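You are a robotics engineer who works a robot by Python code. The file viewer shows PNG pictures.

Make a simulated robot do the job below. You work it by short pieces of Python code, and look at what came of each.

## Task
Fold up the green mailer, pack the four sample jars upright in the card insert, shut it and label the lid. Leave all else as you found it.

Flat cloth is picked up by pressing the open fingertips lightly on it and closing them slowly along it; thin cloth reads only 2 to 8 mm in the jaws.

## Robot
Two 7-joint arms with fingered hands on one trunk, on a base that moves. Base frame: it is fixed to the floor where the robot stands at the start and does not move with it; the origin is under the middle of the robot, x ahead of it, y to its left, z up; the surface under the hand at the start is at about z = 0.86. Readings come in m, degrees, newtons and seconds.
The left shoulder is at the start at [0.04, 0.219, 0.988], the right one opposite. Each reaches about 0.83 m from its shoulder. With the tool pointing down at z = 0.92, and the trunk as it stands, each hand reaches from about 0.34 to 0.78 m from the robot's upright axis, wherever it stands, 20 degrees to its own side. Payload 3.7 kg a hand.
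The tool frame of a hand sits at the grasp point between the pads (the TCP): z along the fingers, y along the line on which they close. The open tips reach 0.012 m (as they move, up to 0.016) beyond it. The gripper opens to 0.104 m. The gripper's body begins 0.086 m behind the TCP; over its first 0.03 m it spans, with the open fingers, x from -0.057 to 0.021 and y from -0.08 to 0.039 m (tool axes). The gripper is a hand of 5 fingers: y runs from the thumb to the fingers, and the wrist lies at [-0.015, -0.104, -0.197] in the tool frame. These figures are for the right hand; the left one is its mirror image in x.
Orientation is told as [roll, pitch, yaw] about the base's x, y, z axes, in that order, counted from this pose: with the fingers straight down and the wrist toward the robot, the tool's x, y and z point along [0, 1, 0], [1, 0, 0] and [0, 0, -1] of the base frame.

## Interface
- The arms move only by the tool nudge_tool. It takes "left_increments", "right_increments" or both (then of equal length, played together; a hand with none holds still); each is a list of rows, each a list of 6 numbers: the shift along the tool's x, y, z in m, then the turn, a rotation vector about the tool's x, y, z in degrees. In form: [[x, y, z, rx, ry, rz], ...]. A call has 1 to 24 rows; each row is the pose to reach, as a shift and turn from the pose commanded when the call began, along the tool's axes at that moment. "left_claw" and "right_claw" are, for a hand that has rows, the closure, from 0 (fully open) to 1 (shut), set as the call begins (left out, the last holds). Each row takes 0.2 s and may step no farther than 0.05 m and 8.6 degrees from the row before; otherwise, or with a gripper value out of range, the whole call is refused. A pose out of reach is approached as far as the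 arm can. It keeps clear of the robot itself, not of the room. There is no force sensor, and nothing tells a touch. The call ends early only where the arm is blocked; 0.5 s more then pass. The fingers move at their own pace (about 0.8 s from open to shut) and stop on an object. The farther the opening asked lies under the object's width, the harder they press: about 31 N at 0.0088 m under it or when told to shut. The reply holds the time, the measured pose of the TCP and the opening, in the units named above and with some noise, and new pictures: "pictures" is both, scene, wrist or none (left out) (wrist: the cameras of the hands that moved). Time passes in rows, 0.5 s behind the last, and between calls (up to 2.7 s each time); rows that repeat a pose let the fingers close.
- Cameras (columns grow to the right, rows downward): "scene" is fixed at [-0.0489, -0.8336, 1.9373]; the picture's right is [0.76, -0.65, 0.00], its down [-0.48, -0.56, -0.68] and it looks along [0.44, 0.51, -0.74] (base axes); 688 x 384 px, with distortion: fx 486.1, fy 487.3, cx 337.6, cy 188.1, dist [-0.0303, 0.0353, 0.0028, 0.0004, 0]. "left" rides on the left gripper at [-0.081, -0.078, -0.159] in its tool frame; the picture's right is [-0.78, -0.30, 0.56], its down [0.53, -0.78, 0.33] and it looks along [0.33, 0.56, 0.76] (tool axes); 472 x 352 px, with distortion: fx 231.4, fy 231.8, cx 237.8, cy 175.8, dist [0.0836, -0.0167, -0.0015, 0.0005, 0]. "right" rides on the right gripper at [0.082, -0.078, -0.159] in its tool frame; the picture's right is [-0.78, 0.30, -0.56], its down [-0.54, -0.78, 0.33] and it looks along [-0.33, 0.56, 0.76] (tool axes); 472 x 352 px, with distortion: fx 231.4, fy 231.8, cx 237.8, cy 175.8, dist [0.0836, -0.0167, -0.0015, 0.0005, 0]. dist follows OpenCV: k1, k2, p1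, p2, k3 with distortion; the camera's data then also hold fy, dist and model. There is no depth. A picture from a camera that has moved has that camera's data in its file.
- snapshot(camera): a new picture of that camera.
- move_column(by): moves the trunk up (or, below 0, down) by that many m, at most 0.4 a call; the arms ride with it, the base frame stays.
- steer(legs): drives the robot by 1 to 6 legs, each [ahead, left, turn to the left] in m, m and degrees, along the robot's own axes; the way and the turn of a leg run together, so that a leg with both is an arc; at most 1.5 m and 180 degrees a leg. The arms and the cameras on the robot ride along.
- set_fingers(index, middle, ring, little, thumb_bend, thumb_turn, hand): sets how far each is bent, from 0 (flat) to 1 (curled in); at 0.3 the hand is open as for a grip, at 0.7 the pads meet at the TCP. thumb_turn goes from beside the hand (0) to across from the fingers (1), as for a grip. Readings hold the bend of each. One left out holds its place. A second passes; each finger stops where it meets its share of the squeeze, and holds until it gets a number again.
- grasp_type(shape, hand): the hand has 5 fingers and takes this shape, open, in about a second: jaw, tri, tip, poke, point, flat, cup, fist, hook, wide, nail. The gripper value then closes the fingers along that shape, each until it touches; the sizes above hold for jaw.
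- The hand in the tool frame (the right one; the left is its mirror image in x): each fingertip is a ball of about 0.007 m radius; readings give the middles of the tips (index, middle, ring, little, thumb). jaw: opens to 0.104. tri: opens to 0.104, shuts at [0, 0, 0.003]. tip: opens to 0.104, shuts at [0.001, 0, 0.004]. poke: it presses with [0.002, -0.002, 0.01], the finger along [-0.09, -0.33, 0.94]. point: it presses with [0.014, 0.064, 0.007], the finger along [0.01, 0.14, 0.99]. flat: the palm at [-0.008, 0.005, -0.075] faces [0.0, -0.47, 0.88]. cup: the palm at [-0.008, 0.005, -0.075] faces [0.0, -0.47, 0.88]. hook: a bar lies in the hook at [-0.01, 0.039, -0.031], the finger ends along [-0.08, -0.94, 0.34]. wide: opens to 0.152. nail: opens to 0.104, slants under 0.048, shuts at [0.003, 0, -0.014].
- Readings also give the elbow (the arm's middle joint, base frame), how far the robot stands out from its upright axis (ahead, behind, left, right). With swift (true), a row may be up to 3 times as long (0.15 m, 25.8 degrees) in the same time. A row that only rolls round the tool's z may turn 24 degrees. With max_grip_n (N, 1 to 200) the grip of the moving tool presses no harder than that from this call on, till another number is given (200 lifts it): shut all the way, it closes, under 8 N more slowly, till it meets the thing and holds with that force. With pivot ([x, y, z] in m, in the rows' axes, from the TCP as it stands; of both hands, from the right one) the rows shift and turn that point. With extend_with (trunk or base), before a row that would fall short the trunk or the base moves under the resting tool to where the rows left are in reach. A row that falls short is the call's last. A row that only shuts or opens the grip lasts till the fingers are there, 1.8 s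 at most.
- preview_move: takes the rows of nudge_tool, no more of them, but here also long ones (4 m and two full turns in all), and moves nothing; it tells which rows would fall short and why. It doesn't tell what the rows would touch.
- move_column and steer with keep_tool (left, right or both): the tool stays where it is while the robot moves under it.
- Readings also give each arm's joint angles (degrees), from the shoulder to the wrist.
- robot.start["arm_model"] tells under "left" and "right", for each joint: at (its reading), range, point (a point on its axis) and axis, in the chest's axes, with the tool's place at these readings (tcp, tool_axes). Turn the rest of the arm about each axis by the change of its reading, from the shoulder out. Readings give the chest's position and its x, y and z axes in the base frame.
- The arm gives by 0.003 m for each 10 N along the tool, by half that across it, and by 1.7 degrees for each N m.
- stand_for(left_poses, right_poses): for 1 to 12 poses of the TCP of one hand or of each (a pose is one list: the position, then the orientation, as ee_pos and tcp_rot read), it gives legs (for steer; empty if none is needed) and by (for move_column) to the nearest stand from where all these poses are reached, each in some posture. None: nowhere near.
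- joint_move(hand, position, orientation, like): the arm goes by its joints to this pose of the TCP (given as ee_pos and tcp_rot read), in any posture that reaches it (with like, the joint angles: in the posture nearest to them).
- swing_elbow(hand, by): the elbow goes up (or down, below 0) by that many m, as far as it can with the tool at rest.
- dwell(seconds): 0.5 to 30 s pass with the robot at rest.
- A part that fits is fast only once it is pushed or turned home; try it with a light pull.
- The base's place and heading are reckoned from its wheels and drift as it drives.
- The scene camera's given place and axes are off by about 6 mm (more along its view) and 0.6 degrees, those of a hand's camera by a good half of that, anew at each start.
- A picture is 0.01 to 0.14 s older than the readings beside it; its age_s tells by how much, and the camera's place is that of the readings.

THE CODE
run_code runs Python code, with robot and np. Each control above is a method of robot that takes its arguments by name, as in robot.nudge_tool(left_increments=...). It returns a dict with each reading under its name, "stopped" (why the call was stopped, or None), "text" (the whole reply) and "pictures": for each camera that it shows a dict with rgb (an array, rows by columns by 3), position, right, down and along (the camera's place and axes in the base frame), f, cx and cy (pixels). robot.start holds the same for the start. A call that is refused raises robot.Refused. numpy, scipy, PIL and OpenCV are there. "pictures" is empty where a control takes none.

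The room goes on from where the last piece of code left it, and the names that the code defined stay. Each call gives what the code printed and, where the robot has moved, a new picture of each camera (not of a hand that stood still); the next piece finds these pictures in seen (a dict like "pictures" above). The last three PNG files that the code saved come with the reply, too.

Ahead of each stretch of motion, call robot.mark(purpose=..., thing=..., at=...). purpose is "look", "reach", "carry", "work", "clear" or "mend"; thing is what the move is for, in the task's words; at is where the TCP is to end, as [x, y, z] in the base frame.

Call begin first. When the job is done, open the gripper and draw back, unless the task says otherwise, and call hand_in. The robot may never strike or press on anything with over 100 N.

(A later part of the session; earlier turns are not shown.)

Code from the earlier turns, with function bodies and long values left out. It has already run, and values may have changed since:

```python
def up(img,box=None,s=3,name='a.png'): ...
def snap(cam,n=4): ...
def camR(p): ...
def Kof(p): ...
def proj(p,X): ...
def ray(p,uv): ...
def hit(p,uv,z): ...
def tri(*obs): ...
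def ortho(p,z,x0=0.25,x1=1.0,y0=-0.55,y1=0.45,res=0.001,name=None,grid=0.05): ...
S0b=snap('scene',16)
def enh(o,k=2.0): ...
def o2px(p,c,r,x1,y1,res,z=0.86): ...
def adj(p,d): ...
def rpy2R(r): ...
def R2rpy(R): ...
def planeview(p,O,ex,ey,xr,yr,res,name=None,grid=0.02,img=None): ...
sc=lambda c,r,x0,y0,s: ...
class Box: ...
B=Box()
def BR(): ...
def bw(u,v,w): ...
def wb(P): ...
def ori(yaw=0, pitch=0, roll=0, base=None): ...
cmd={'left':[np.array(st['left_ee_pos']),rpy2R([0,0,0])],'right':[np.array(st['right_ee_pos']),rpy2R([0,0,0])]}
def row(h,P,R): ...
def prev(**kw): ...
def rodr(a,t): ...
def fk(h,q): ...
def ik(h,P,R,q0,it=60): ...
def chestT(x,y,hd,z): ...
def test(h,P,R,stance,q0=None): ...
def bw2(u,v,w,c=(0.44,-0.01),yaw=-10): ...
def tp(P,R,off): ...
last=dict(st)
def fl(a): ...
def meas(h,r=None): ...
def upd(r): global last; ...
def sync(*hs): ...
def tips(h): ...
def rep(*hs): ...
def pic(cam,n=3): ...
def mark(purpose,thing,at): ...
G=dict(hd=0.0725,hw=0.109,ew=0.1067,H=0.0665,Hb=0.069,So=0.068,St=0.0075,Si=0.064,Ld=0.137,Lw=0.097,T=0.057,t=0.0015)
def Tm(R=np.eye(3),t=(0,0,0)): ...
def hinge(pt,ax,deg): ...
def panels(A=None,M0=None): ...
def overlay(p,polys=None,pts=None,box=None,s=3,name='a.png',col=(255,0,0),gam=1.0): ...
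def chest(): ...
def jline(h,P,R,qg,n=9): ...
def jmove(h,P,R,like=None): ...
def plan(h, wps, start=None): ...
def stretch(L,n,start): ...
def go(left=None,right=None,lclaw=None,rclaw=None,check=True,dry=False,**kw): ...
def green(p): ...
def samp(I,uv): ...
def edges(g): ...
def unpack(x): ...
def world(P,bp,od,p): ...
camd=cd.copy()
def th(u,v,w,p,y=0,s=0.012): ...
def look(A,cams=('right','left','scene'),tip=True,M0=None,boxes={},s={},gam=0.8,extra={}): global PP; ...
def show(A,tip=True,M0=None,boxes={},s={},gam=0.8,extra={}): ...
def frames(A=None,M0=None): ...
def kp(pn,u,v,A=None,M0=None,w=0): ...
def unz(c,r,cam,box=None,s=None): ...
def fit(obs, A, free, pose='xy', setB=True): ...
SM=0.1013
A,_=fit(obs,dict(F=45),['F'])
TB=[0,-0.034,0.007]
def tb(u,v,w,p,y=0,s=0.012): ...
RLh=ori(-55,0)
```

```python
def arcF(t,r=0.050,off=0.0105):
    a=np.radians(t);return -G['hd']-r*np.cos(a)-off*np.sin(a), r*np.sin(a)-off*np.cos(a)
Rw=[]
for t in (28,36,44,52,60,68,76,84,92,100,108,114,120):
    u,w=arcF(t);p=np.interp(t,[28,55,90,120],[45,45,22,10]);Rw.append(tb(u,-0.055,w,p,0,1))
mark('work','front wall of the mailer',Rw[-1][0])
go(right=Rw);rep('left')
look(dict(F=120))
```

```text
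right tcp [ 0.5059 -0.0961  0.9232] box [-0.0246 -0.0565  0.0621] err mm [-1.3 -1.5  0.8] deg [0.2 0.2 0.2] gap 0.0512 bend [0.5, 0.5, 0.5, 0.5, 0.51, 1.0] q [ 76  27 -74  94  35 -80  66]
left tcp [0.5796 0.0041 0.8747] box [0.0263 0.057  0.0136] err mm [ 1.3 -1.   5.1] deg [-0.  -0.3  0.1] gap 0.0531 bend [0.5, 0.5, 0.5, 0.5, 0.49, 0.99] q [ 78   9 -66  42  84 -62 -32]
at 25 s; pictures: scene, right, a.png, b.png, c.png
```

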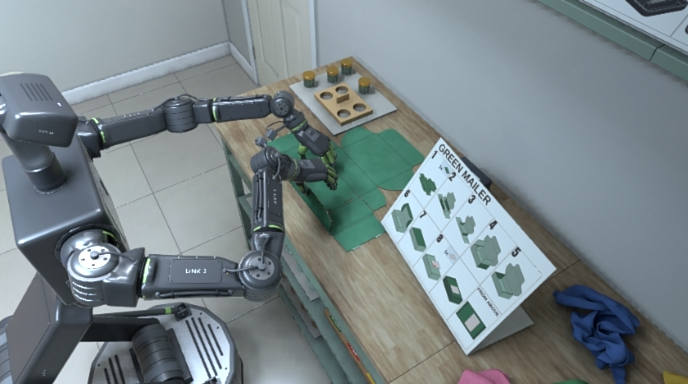

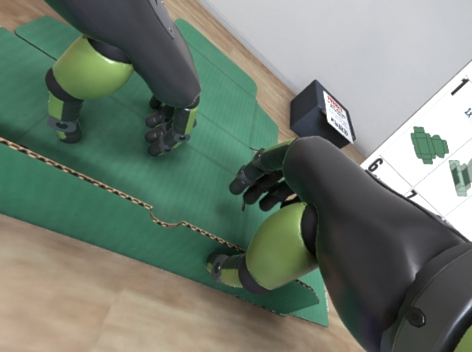

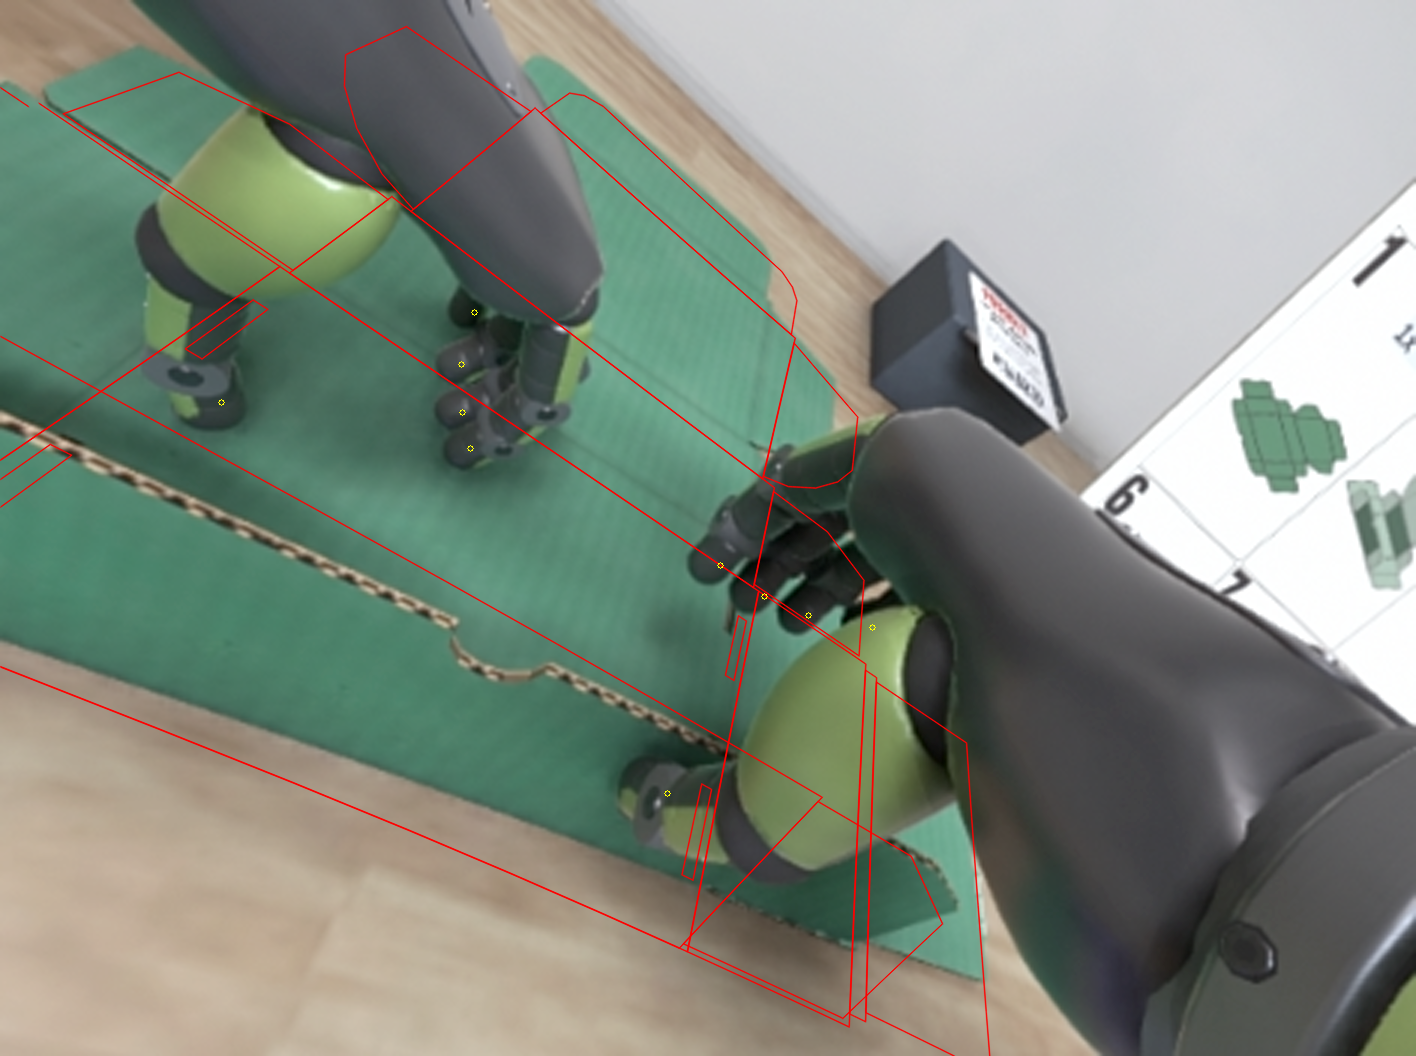

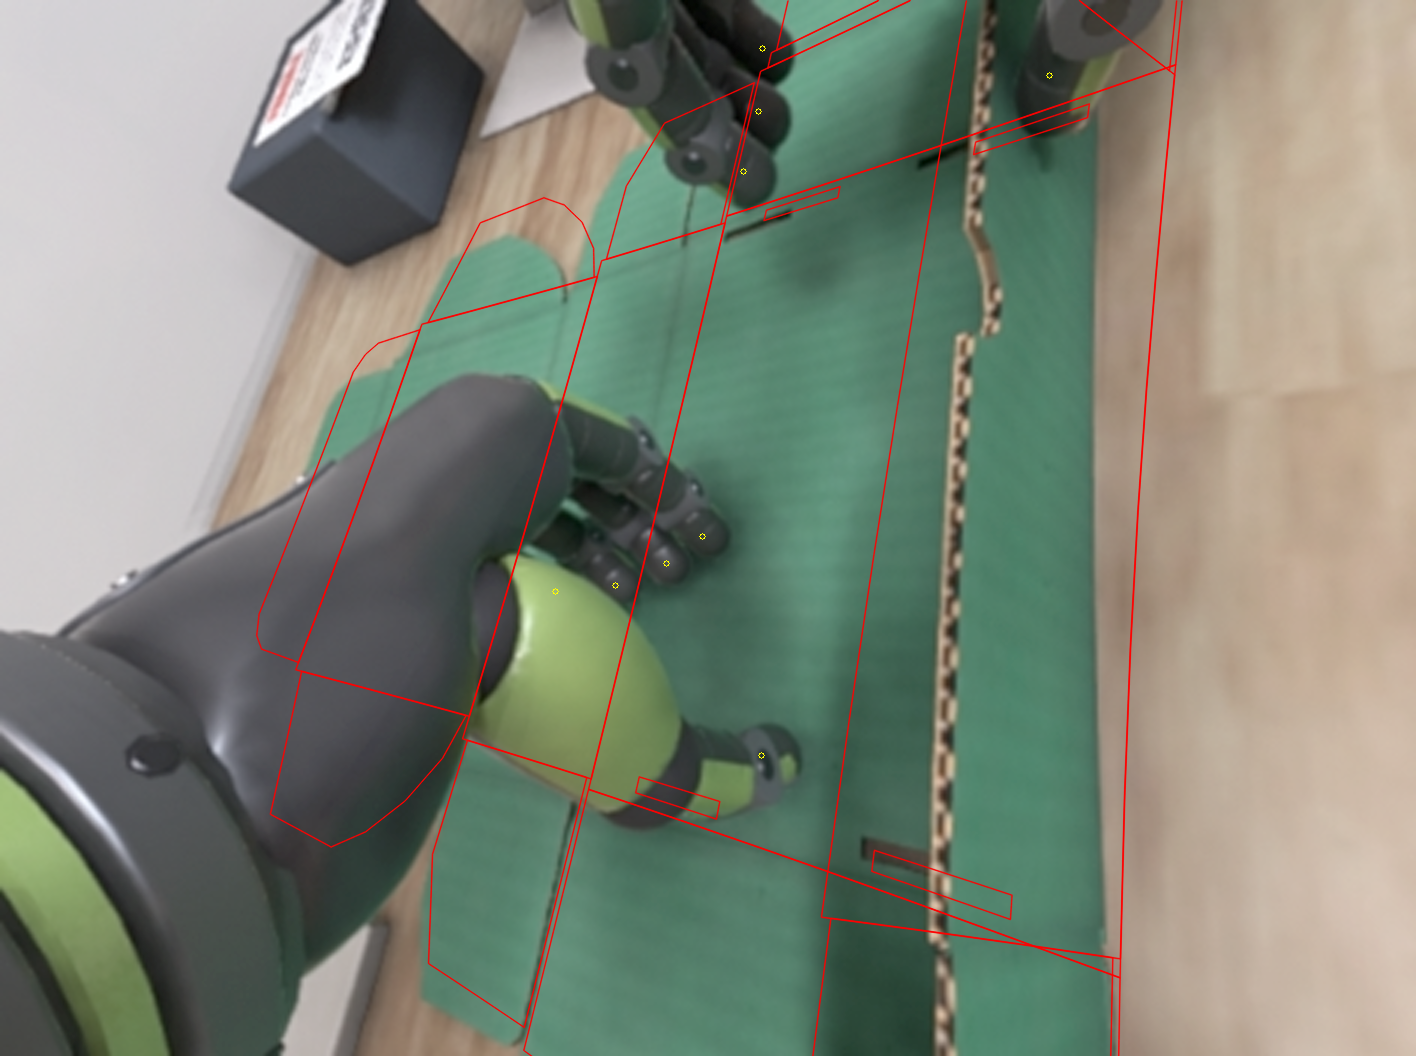

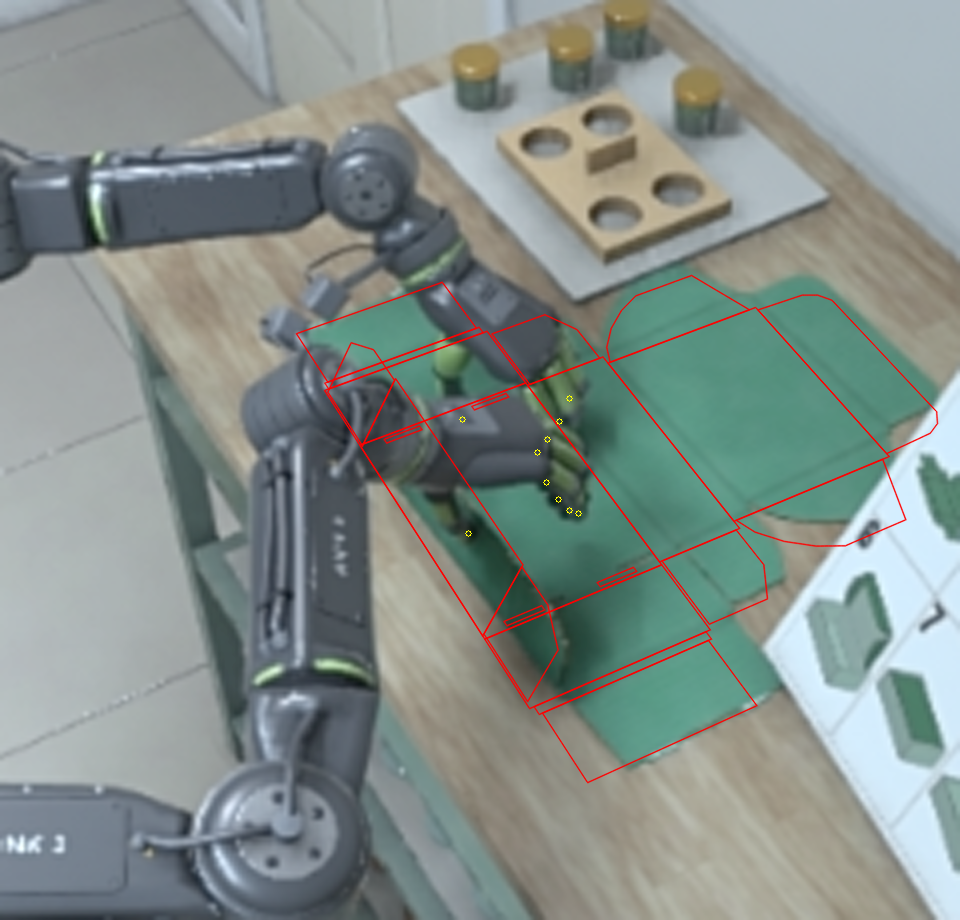

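```python
obs=[('left','base',-0.0231,SM,(864,847)),('left','base',0.052,-SM,(726,237)),('left','base',0.0231,-SM,(791,212)),('left','base',-0.0231,-SM,(919,164)),('left','base',0.0715,-0.1046,(684,245)),
('left','F',-0.1383,0.1046,(930,942)),('left','F',-0.1383,0.011,(957,335)),('left','F',-0.1383,-0.011,(966,228)),('right','F',-0.1383,0.011,(458,618)),('right','F',-0.1383,-0.011,(552,663)),('right','iR',-0.0667,-0.2481,(983,978)),('right','eKL',0.0735,0.1714,(45,97))]
A,_=fit(obs,dict(F=100),['F']);show(A)
print(np.round([wb(t) for t in tips('right')],4));print(np.round([wb(t) for t in tips('left')],4))
S0a=adj(S0b,camd[2])
im=np.hstack([S0b['rgb'][120:380,350:580],PP['scene']['rgb'][120:380,350:580]]);up(im,None,3,'c.png')
```

```text
d [10.7 -1.7  3.9  0.   0.  -0. ] {'F': 98.9} res [1.2 0.7 0.8 1.  0.6 0.5 0.8 1.  3.9 2.6 4.4 2.3]
B [ 0.5526 -0.0478  0.8611] -8.23
[[-0.0056 -0.0503  0.0645]
 [-0.0065 -0.0685  0.0639]
 [-0.0074 -0.0838  0.0677]
 [-0.0092 -0.0992  0.0801]
 [-0.0713 -0.0534  0.0538]]
[[0.0314 0.0241 0.0103]
 [0.0446 0.0323 0.0096]
 [0.0612 0.0406 0.0131]
 [0.0733 0.046  0.0264]
 [0.0007 0.085  0.0105]]
at 25 s; pictures: a.png, b.png, c.png
```

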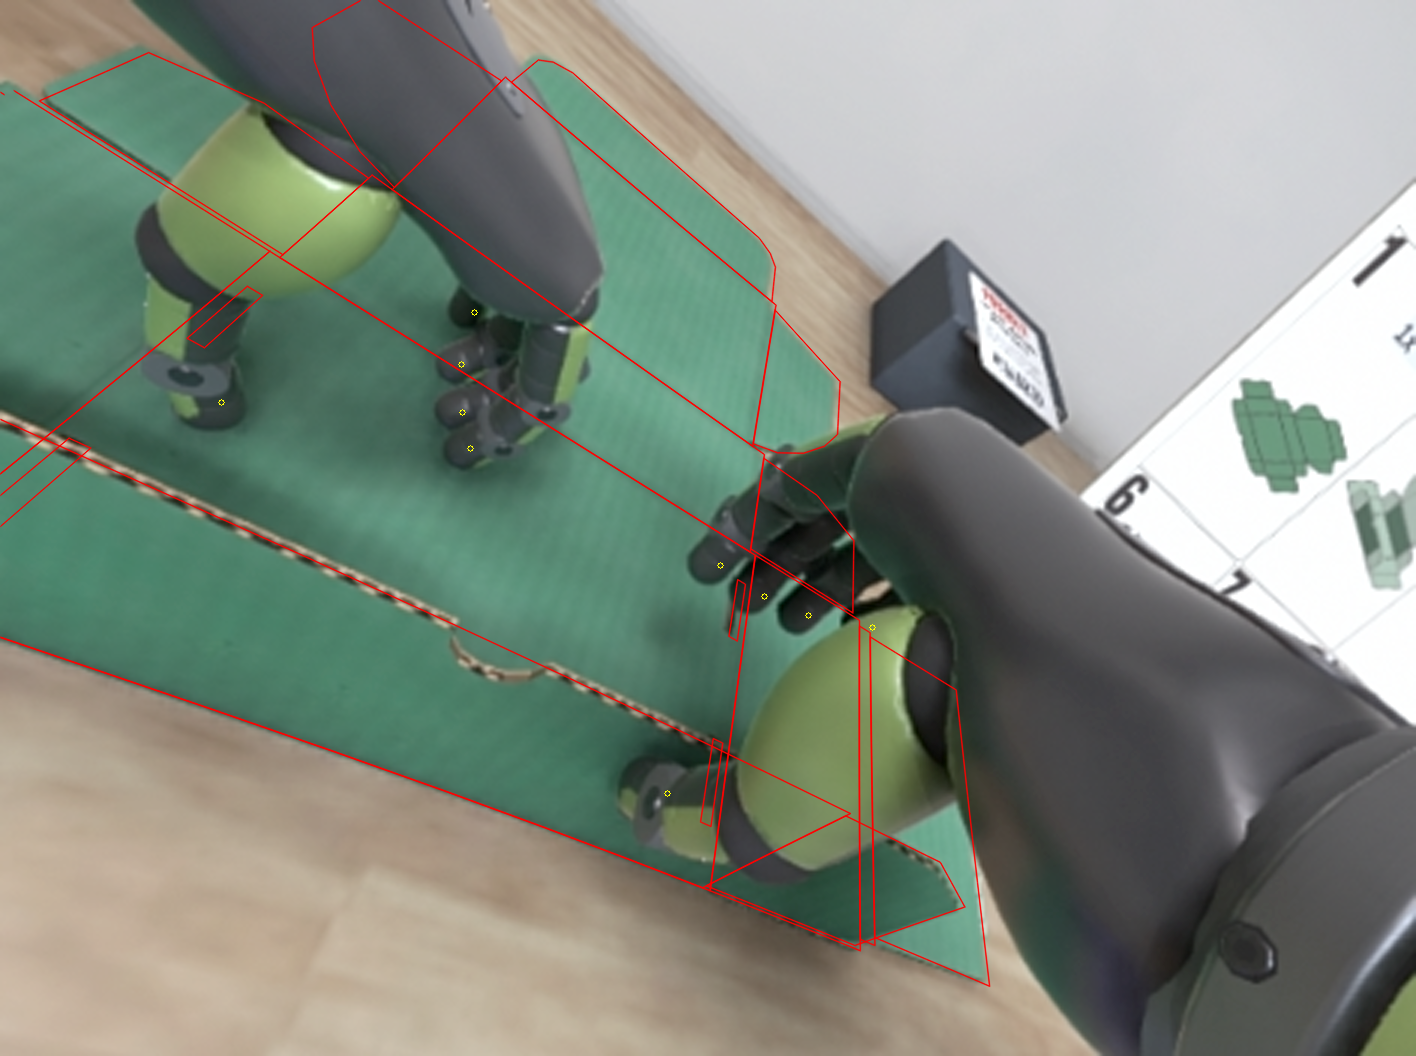

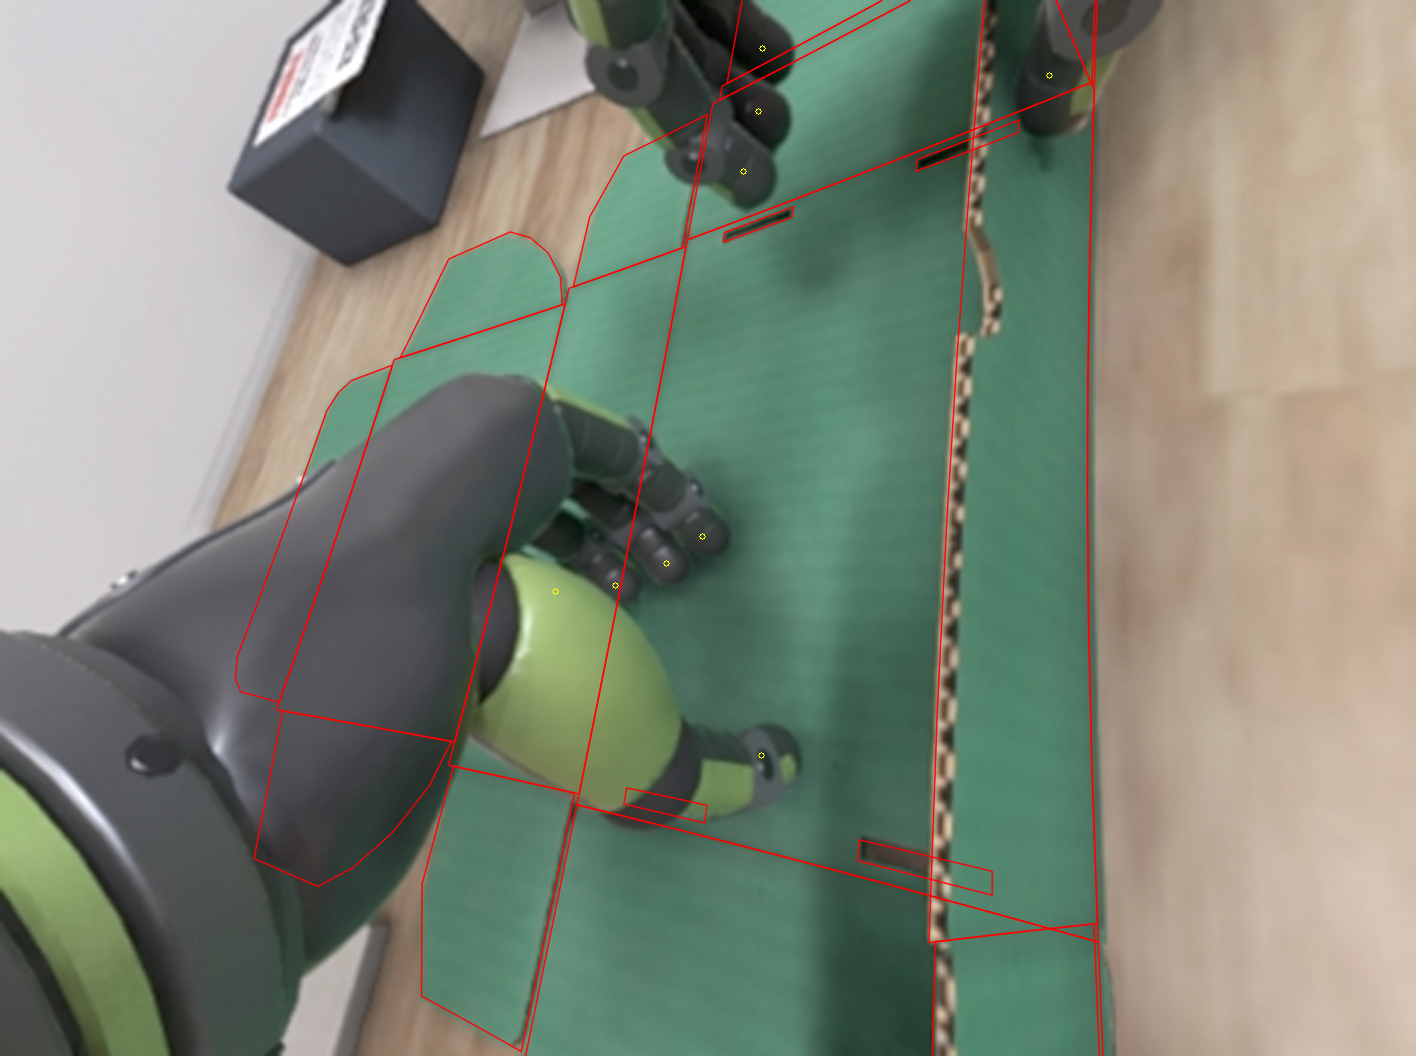

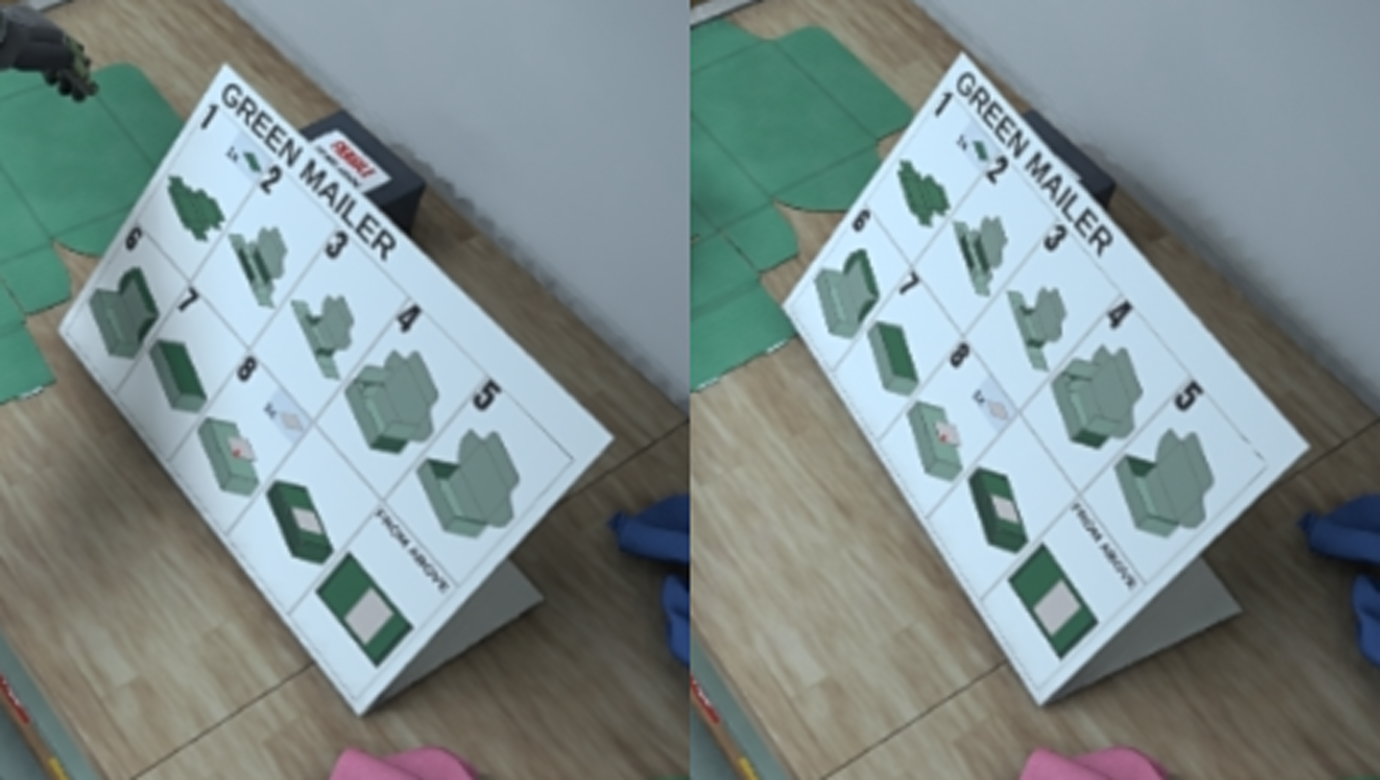

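```python
Rw=[]
for t,p in ((88,12),(76,15),(64,18),(52,20)):
    u,w=arcF(t);Rw.append(tb(u,-0.05,max(w,0.038),p,0,1))
mark('reach','front wall of the mailer',Rw[-1][0])
go(right=Rw);rep('left')
look(dict(F=70))
```

```text
right tcp [ 0.4641 -0.0863  0.9153] box [-0.0821 -0.0508  0.0542] err mm [-1.1 -0.8 -2. ] deg [-0.1  0.2 -0. ] gap 0.0505 bend [0.5, 0.5, 0.5, 0.5, 0.51, 0.99] q [ 71  33 -77 111  22 -81  74]
left tcp [0.5796 0.0044 0.8746] box [0.0193 0.0555 0.0135] err mm [ 1.2 -0.8  5. ] deg [-0.1 -0.2  0.2] gap 0.0526 bend [0.5, 0.5, 0.5, 0.5, 0.5, 1.0] q [ 77   9 -66  42  84 -62 -32]
at 26 s; pictures: scene, right, a.png, b.png, c.png
```

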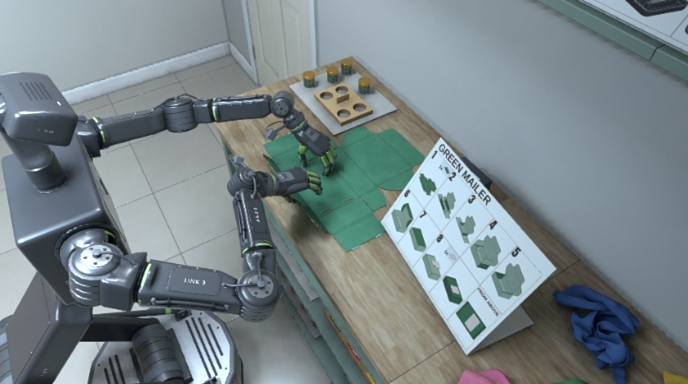

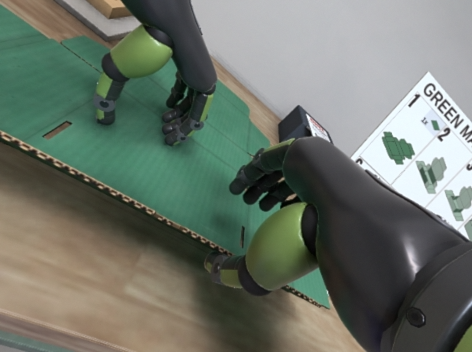

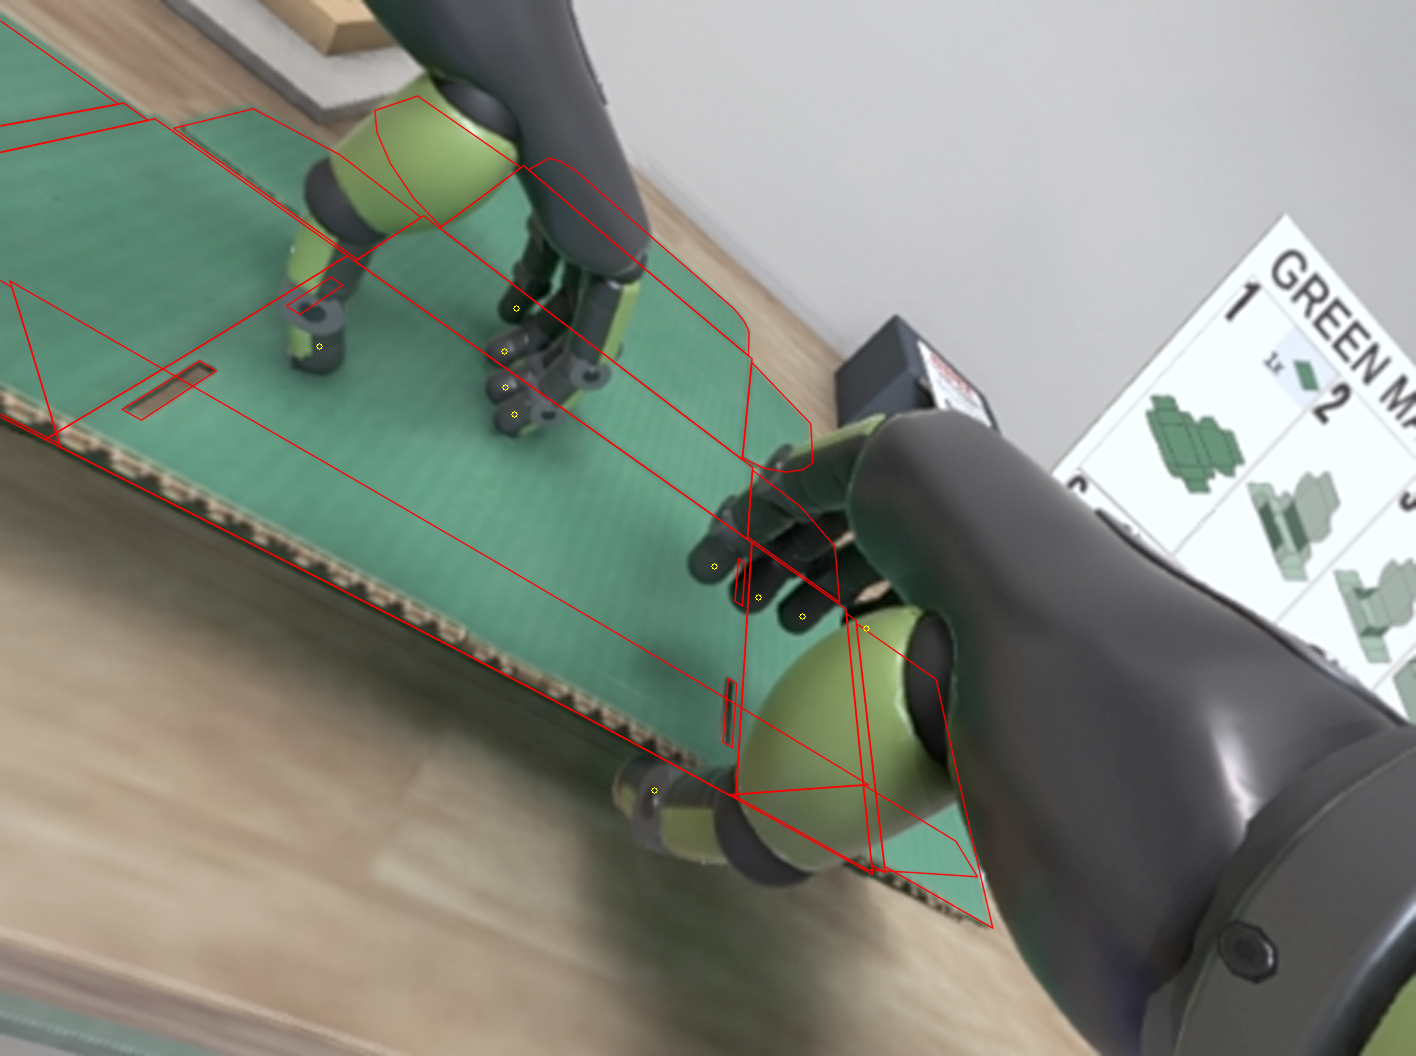

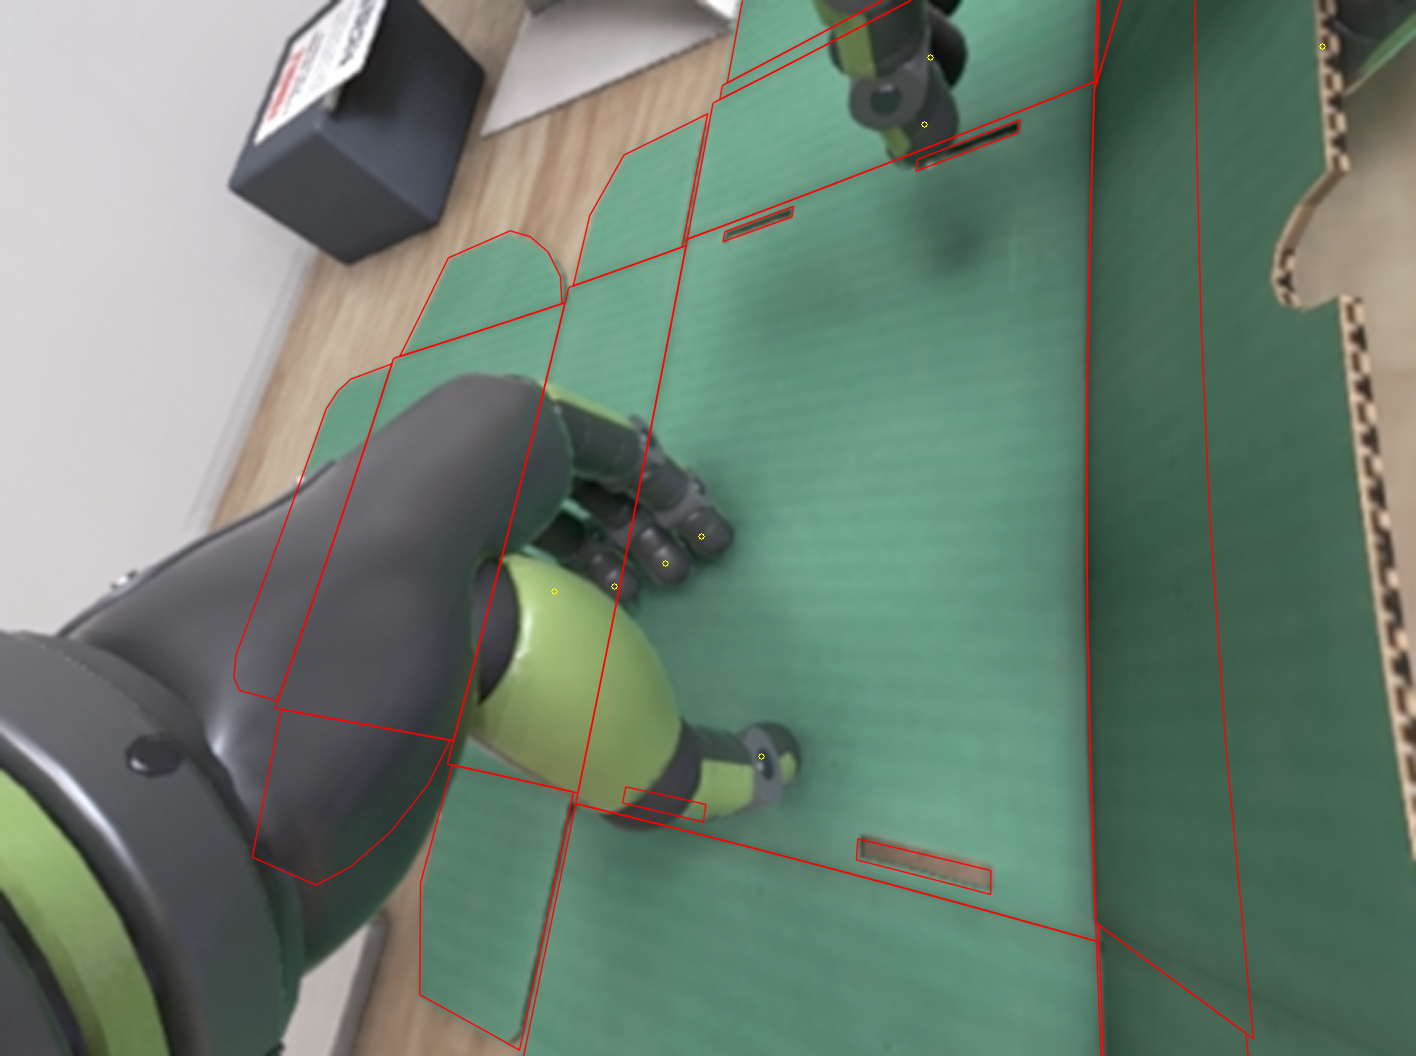

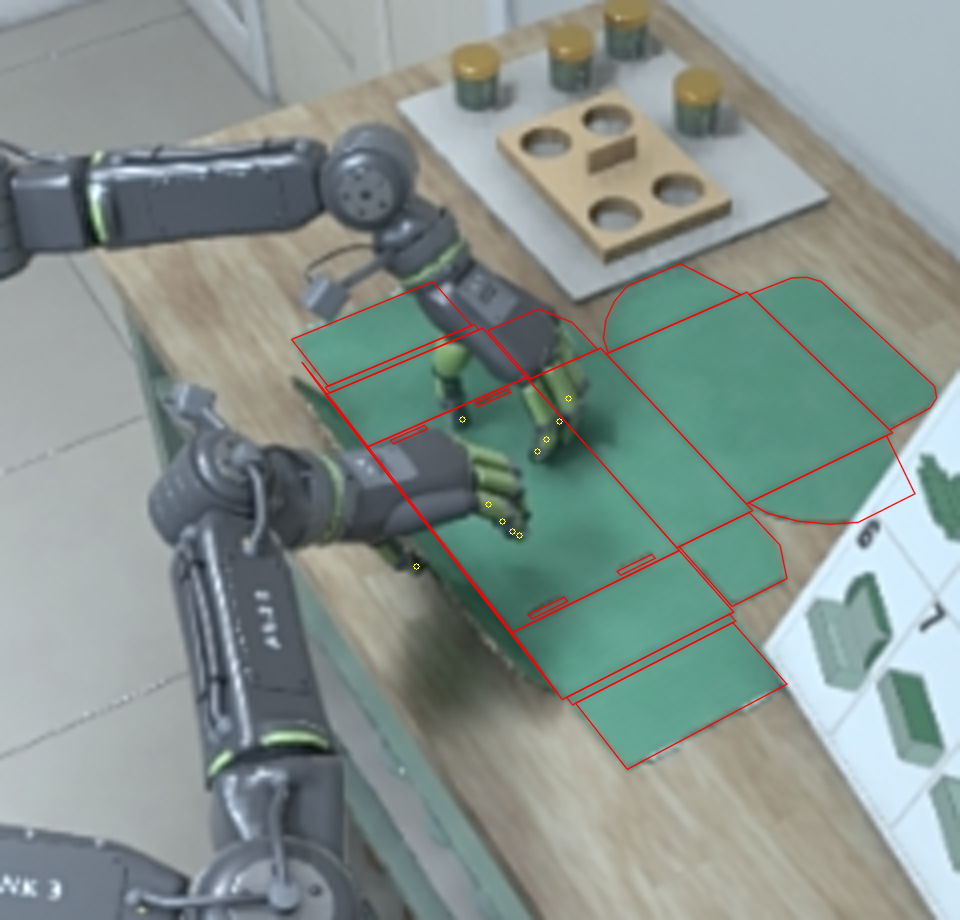

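```python
look(None,tip=True)
obs=[('left','F',-0.1383,0.011,(1340,298)),('left','F',-0.1383,-0.011,(1330,168))]
A,_=fit(obs,dict(F=55),['F'],pose=None);show(A)
print(np.round([wb(t) for t in tips('right')],4),last['right_fingertips'])
```

```text
d [-0. -0.  0.  0.  0.  0.] {'F': 55.2} res [0.5 1.4]
[[-0.0496 -0.0444  0.0624]
 [-0.0492 -0.0626  0.0619]
 [-0.0499 -0.078   0.0657]
 [-0.0527 -0.0933  0.0779]
 [-0.1117 -0.0498  0.0405]] [[0.0064, 0.0333, 0.0033], [-0.0118, 0.0335, 0.0039], [-0.0272, 0.0342, 0.0001], [-0.0426, 0.0356, -0.0123], [0.001, -0.0325, 0.0029]]
at 26 s; pictures: a.png, b.png, c.png
```

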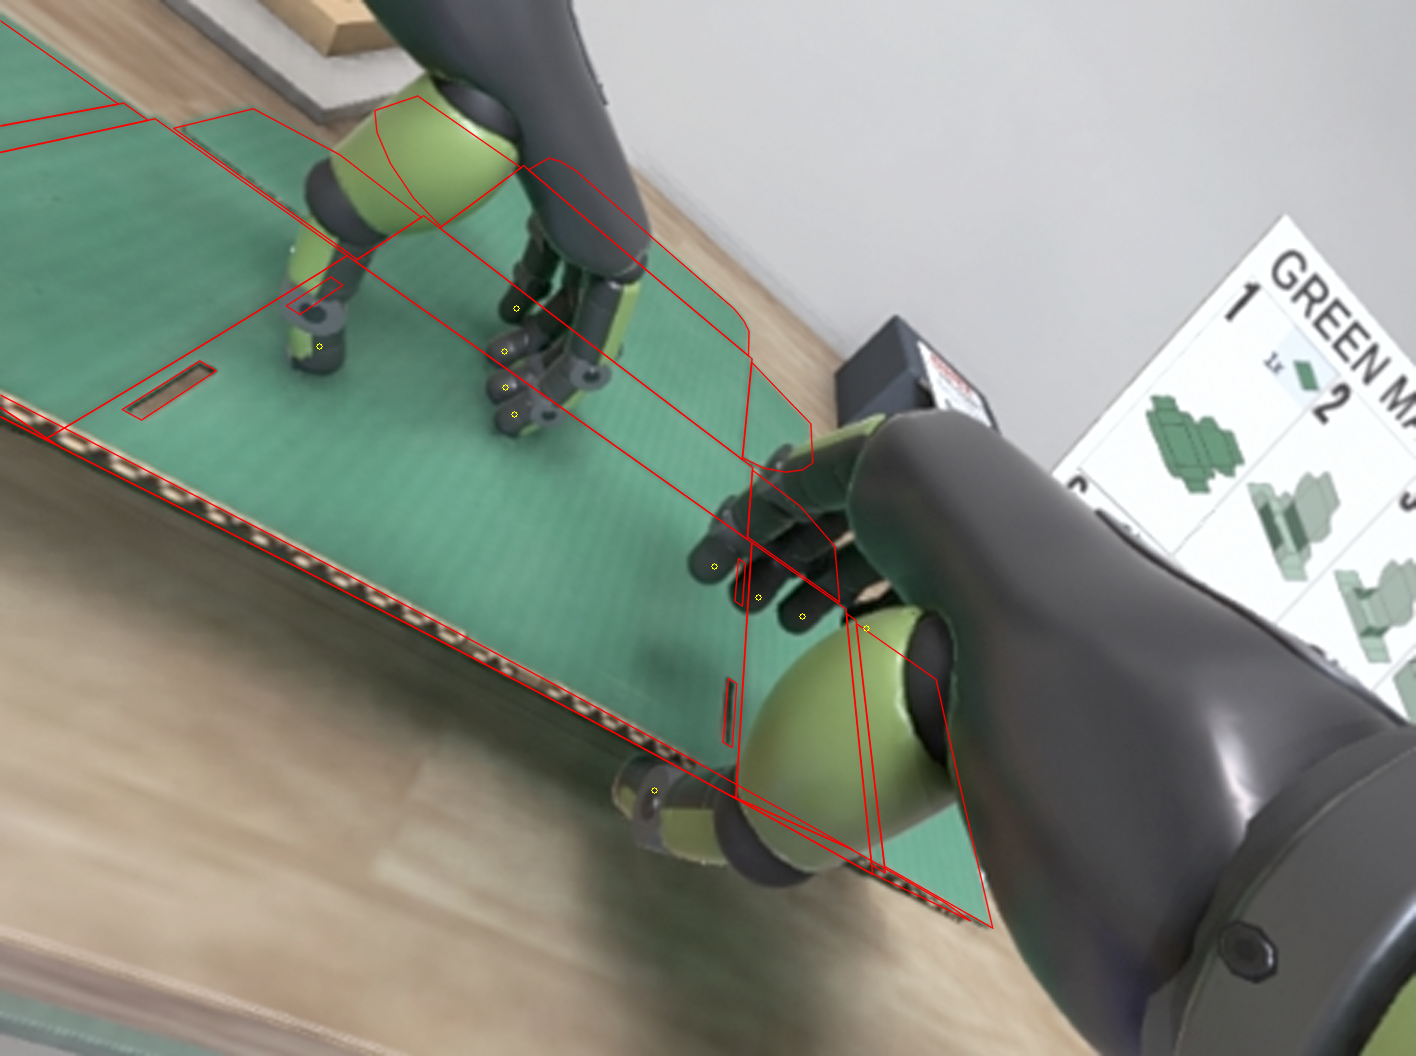

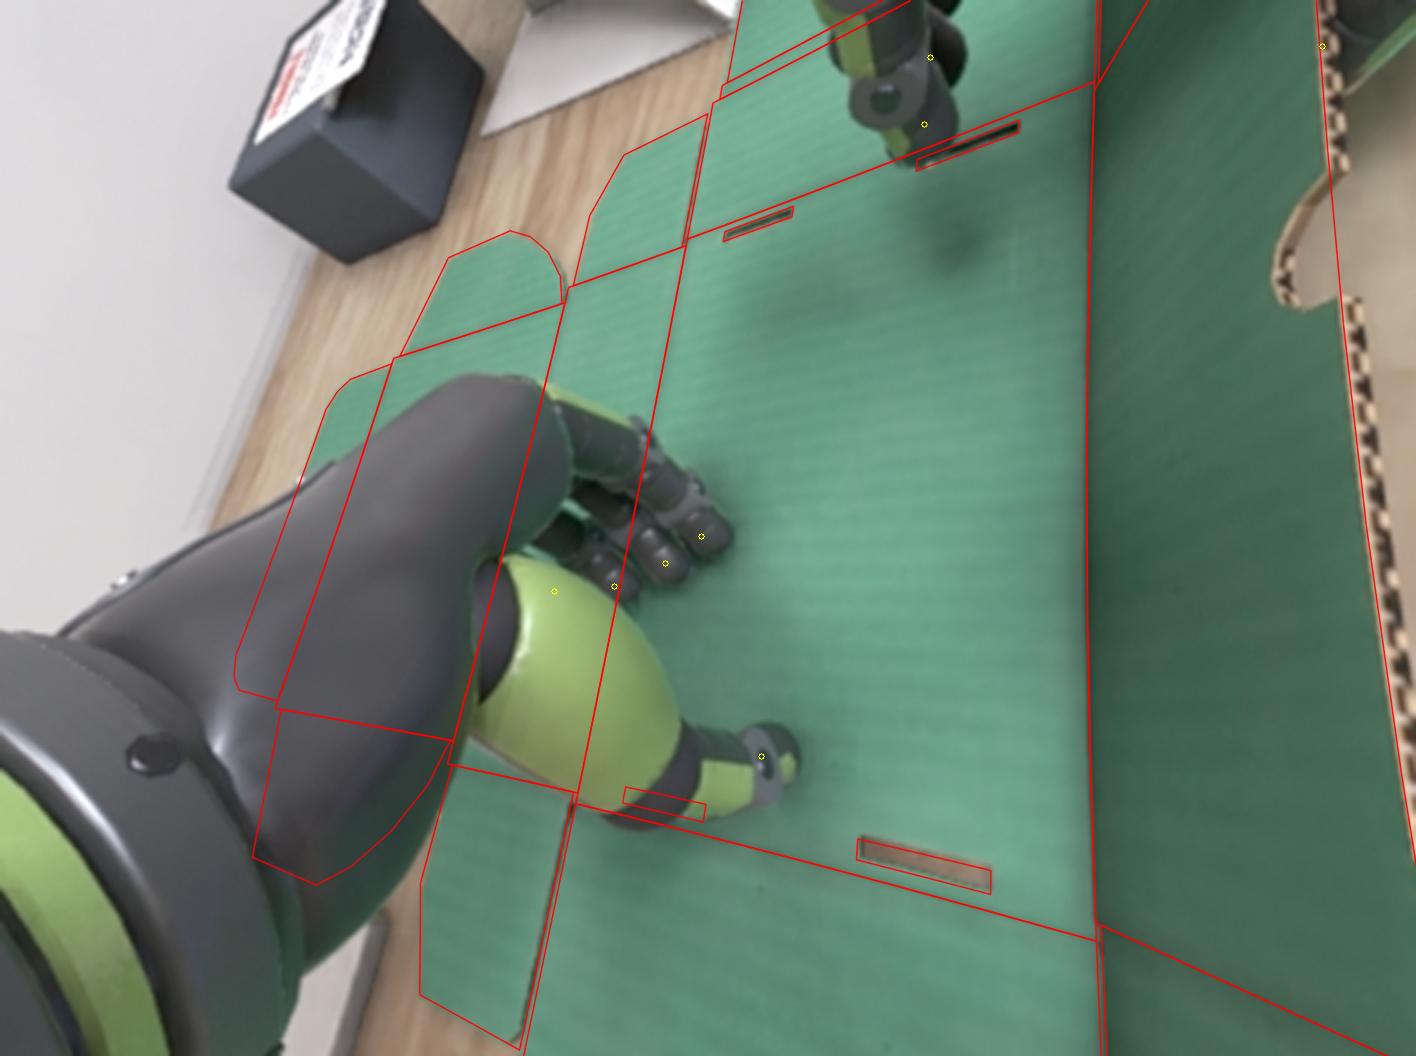

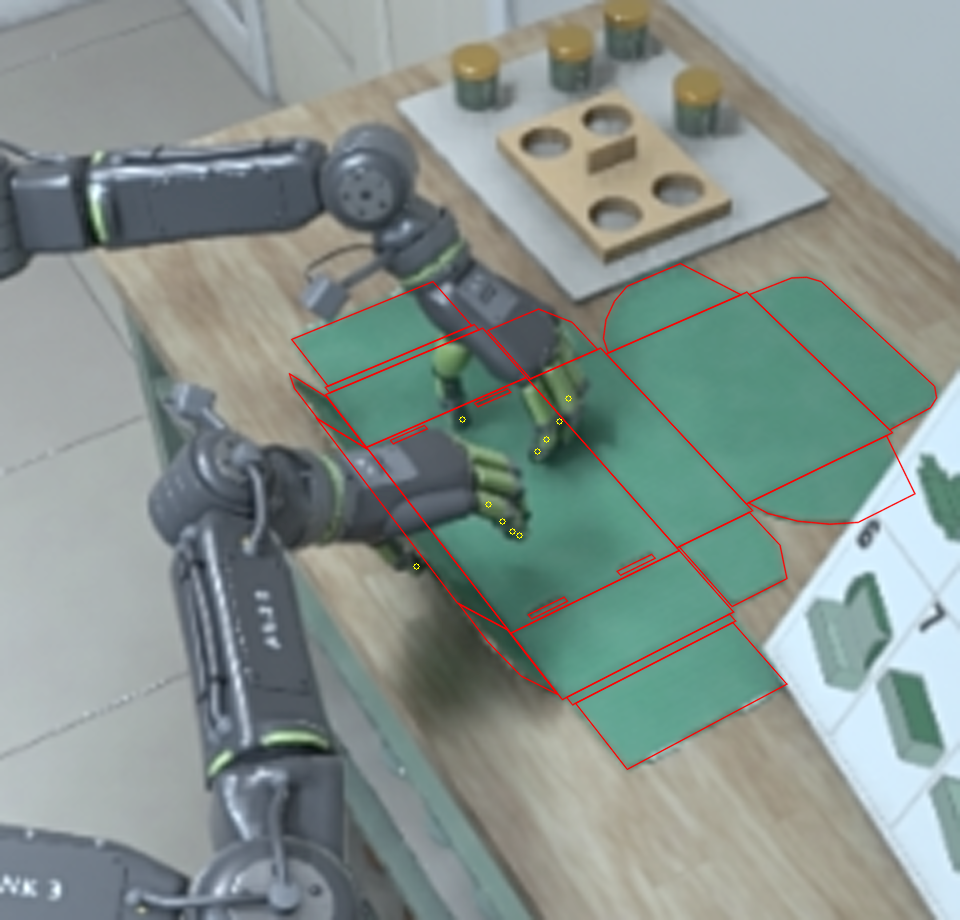

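```python
d=BR()@np.array([-0.085,0,0])
Lw=[(cmd['left'][0]+d*0.03,cmd['left'][1],1),(cmd['left'][0]+d*0.97,cmd['left'][1],6),(cmd['left'][0]+d,cmd['left'][1],1)]
p1=tb(-0.127,-0.045,0.028,26,0,1);p2=tb(-0.124-0.085,-0.03,0.022,45,0,7)
mark('mend','green mailer',Lw[-1][0])
go(left=Lw,right=[p1,p2])
B.c=B.c+d
look(A)
```

```text
left tcp [0.4957 0.0155 0.8753] box [-0.0654  0.0545  0.0142] err mm [ 1.6 -1.8  5.7] deg [-0.1 -0.2  0.1] gap 0.0519 bend [0.5, 0.5, 0.5, 0.5, 0.5, 1.0] q [ 73  24 -70  77  77 -62  -9]
right tcp [ 0.3581 -0.0517  0.913 ] box [-0.1919 -0.0317  0.0519] err mm [-2.  -1.7  0.9] deg [ 0.4  0.1 -0.1] gap 0.0518 bend [0.5, 0.5, 0.5, 0.5, 0.5, 1.0] q [ 59  33 -94 134 -26 -99  88]
at 29 s; pictures: scene, right, left, a.png, b.png, c.png
```

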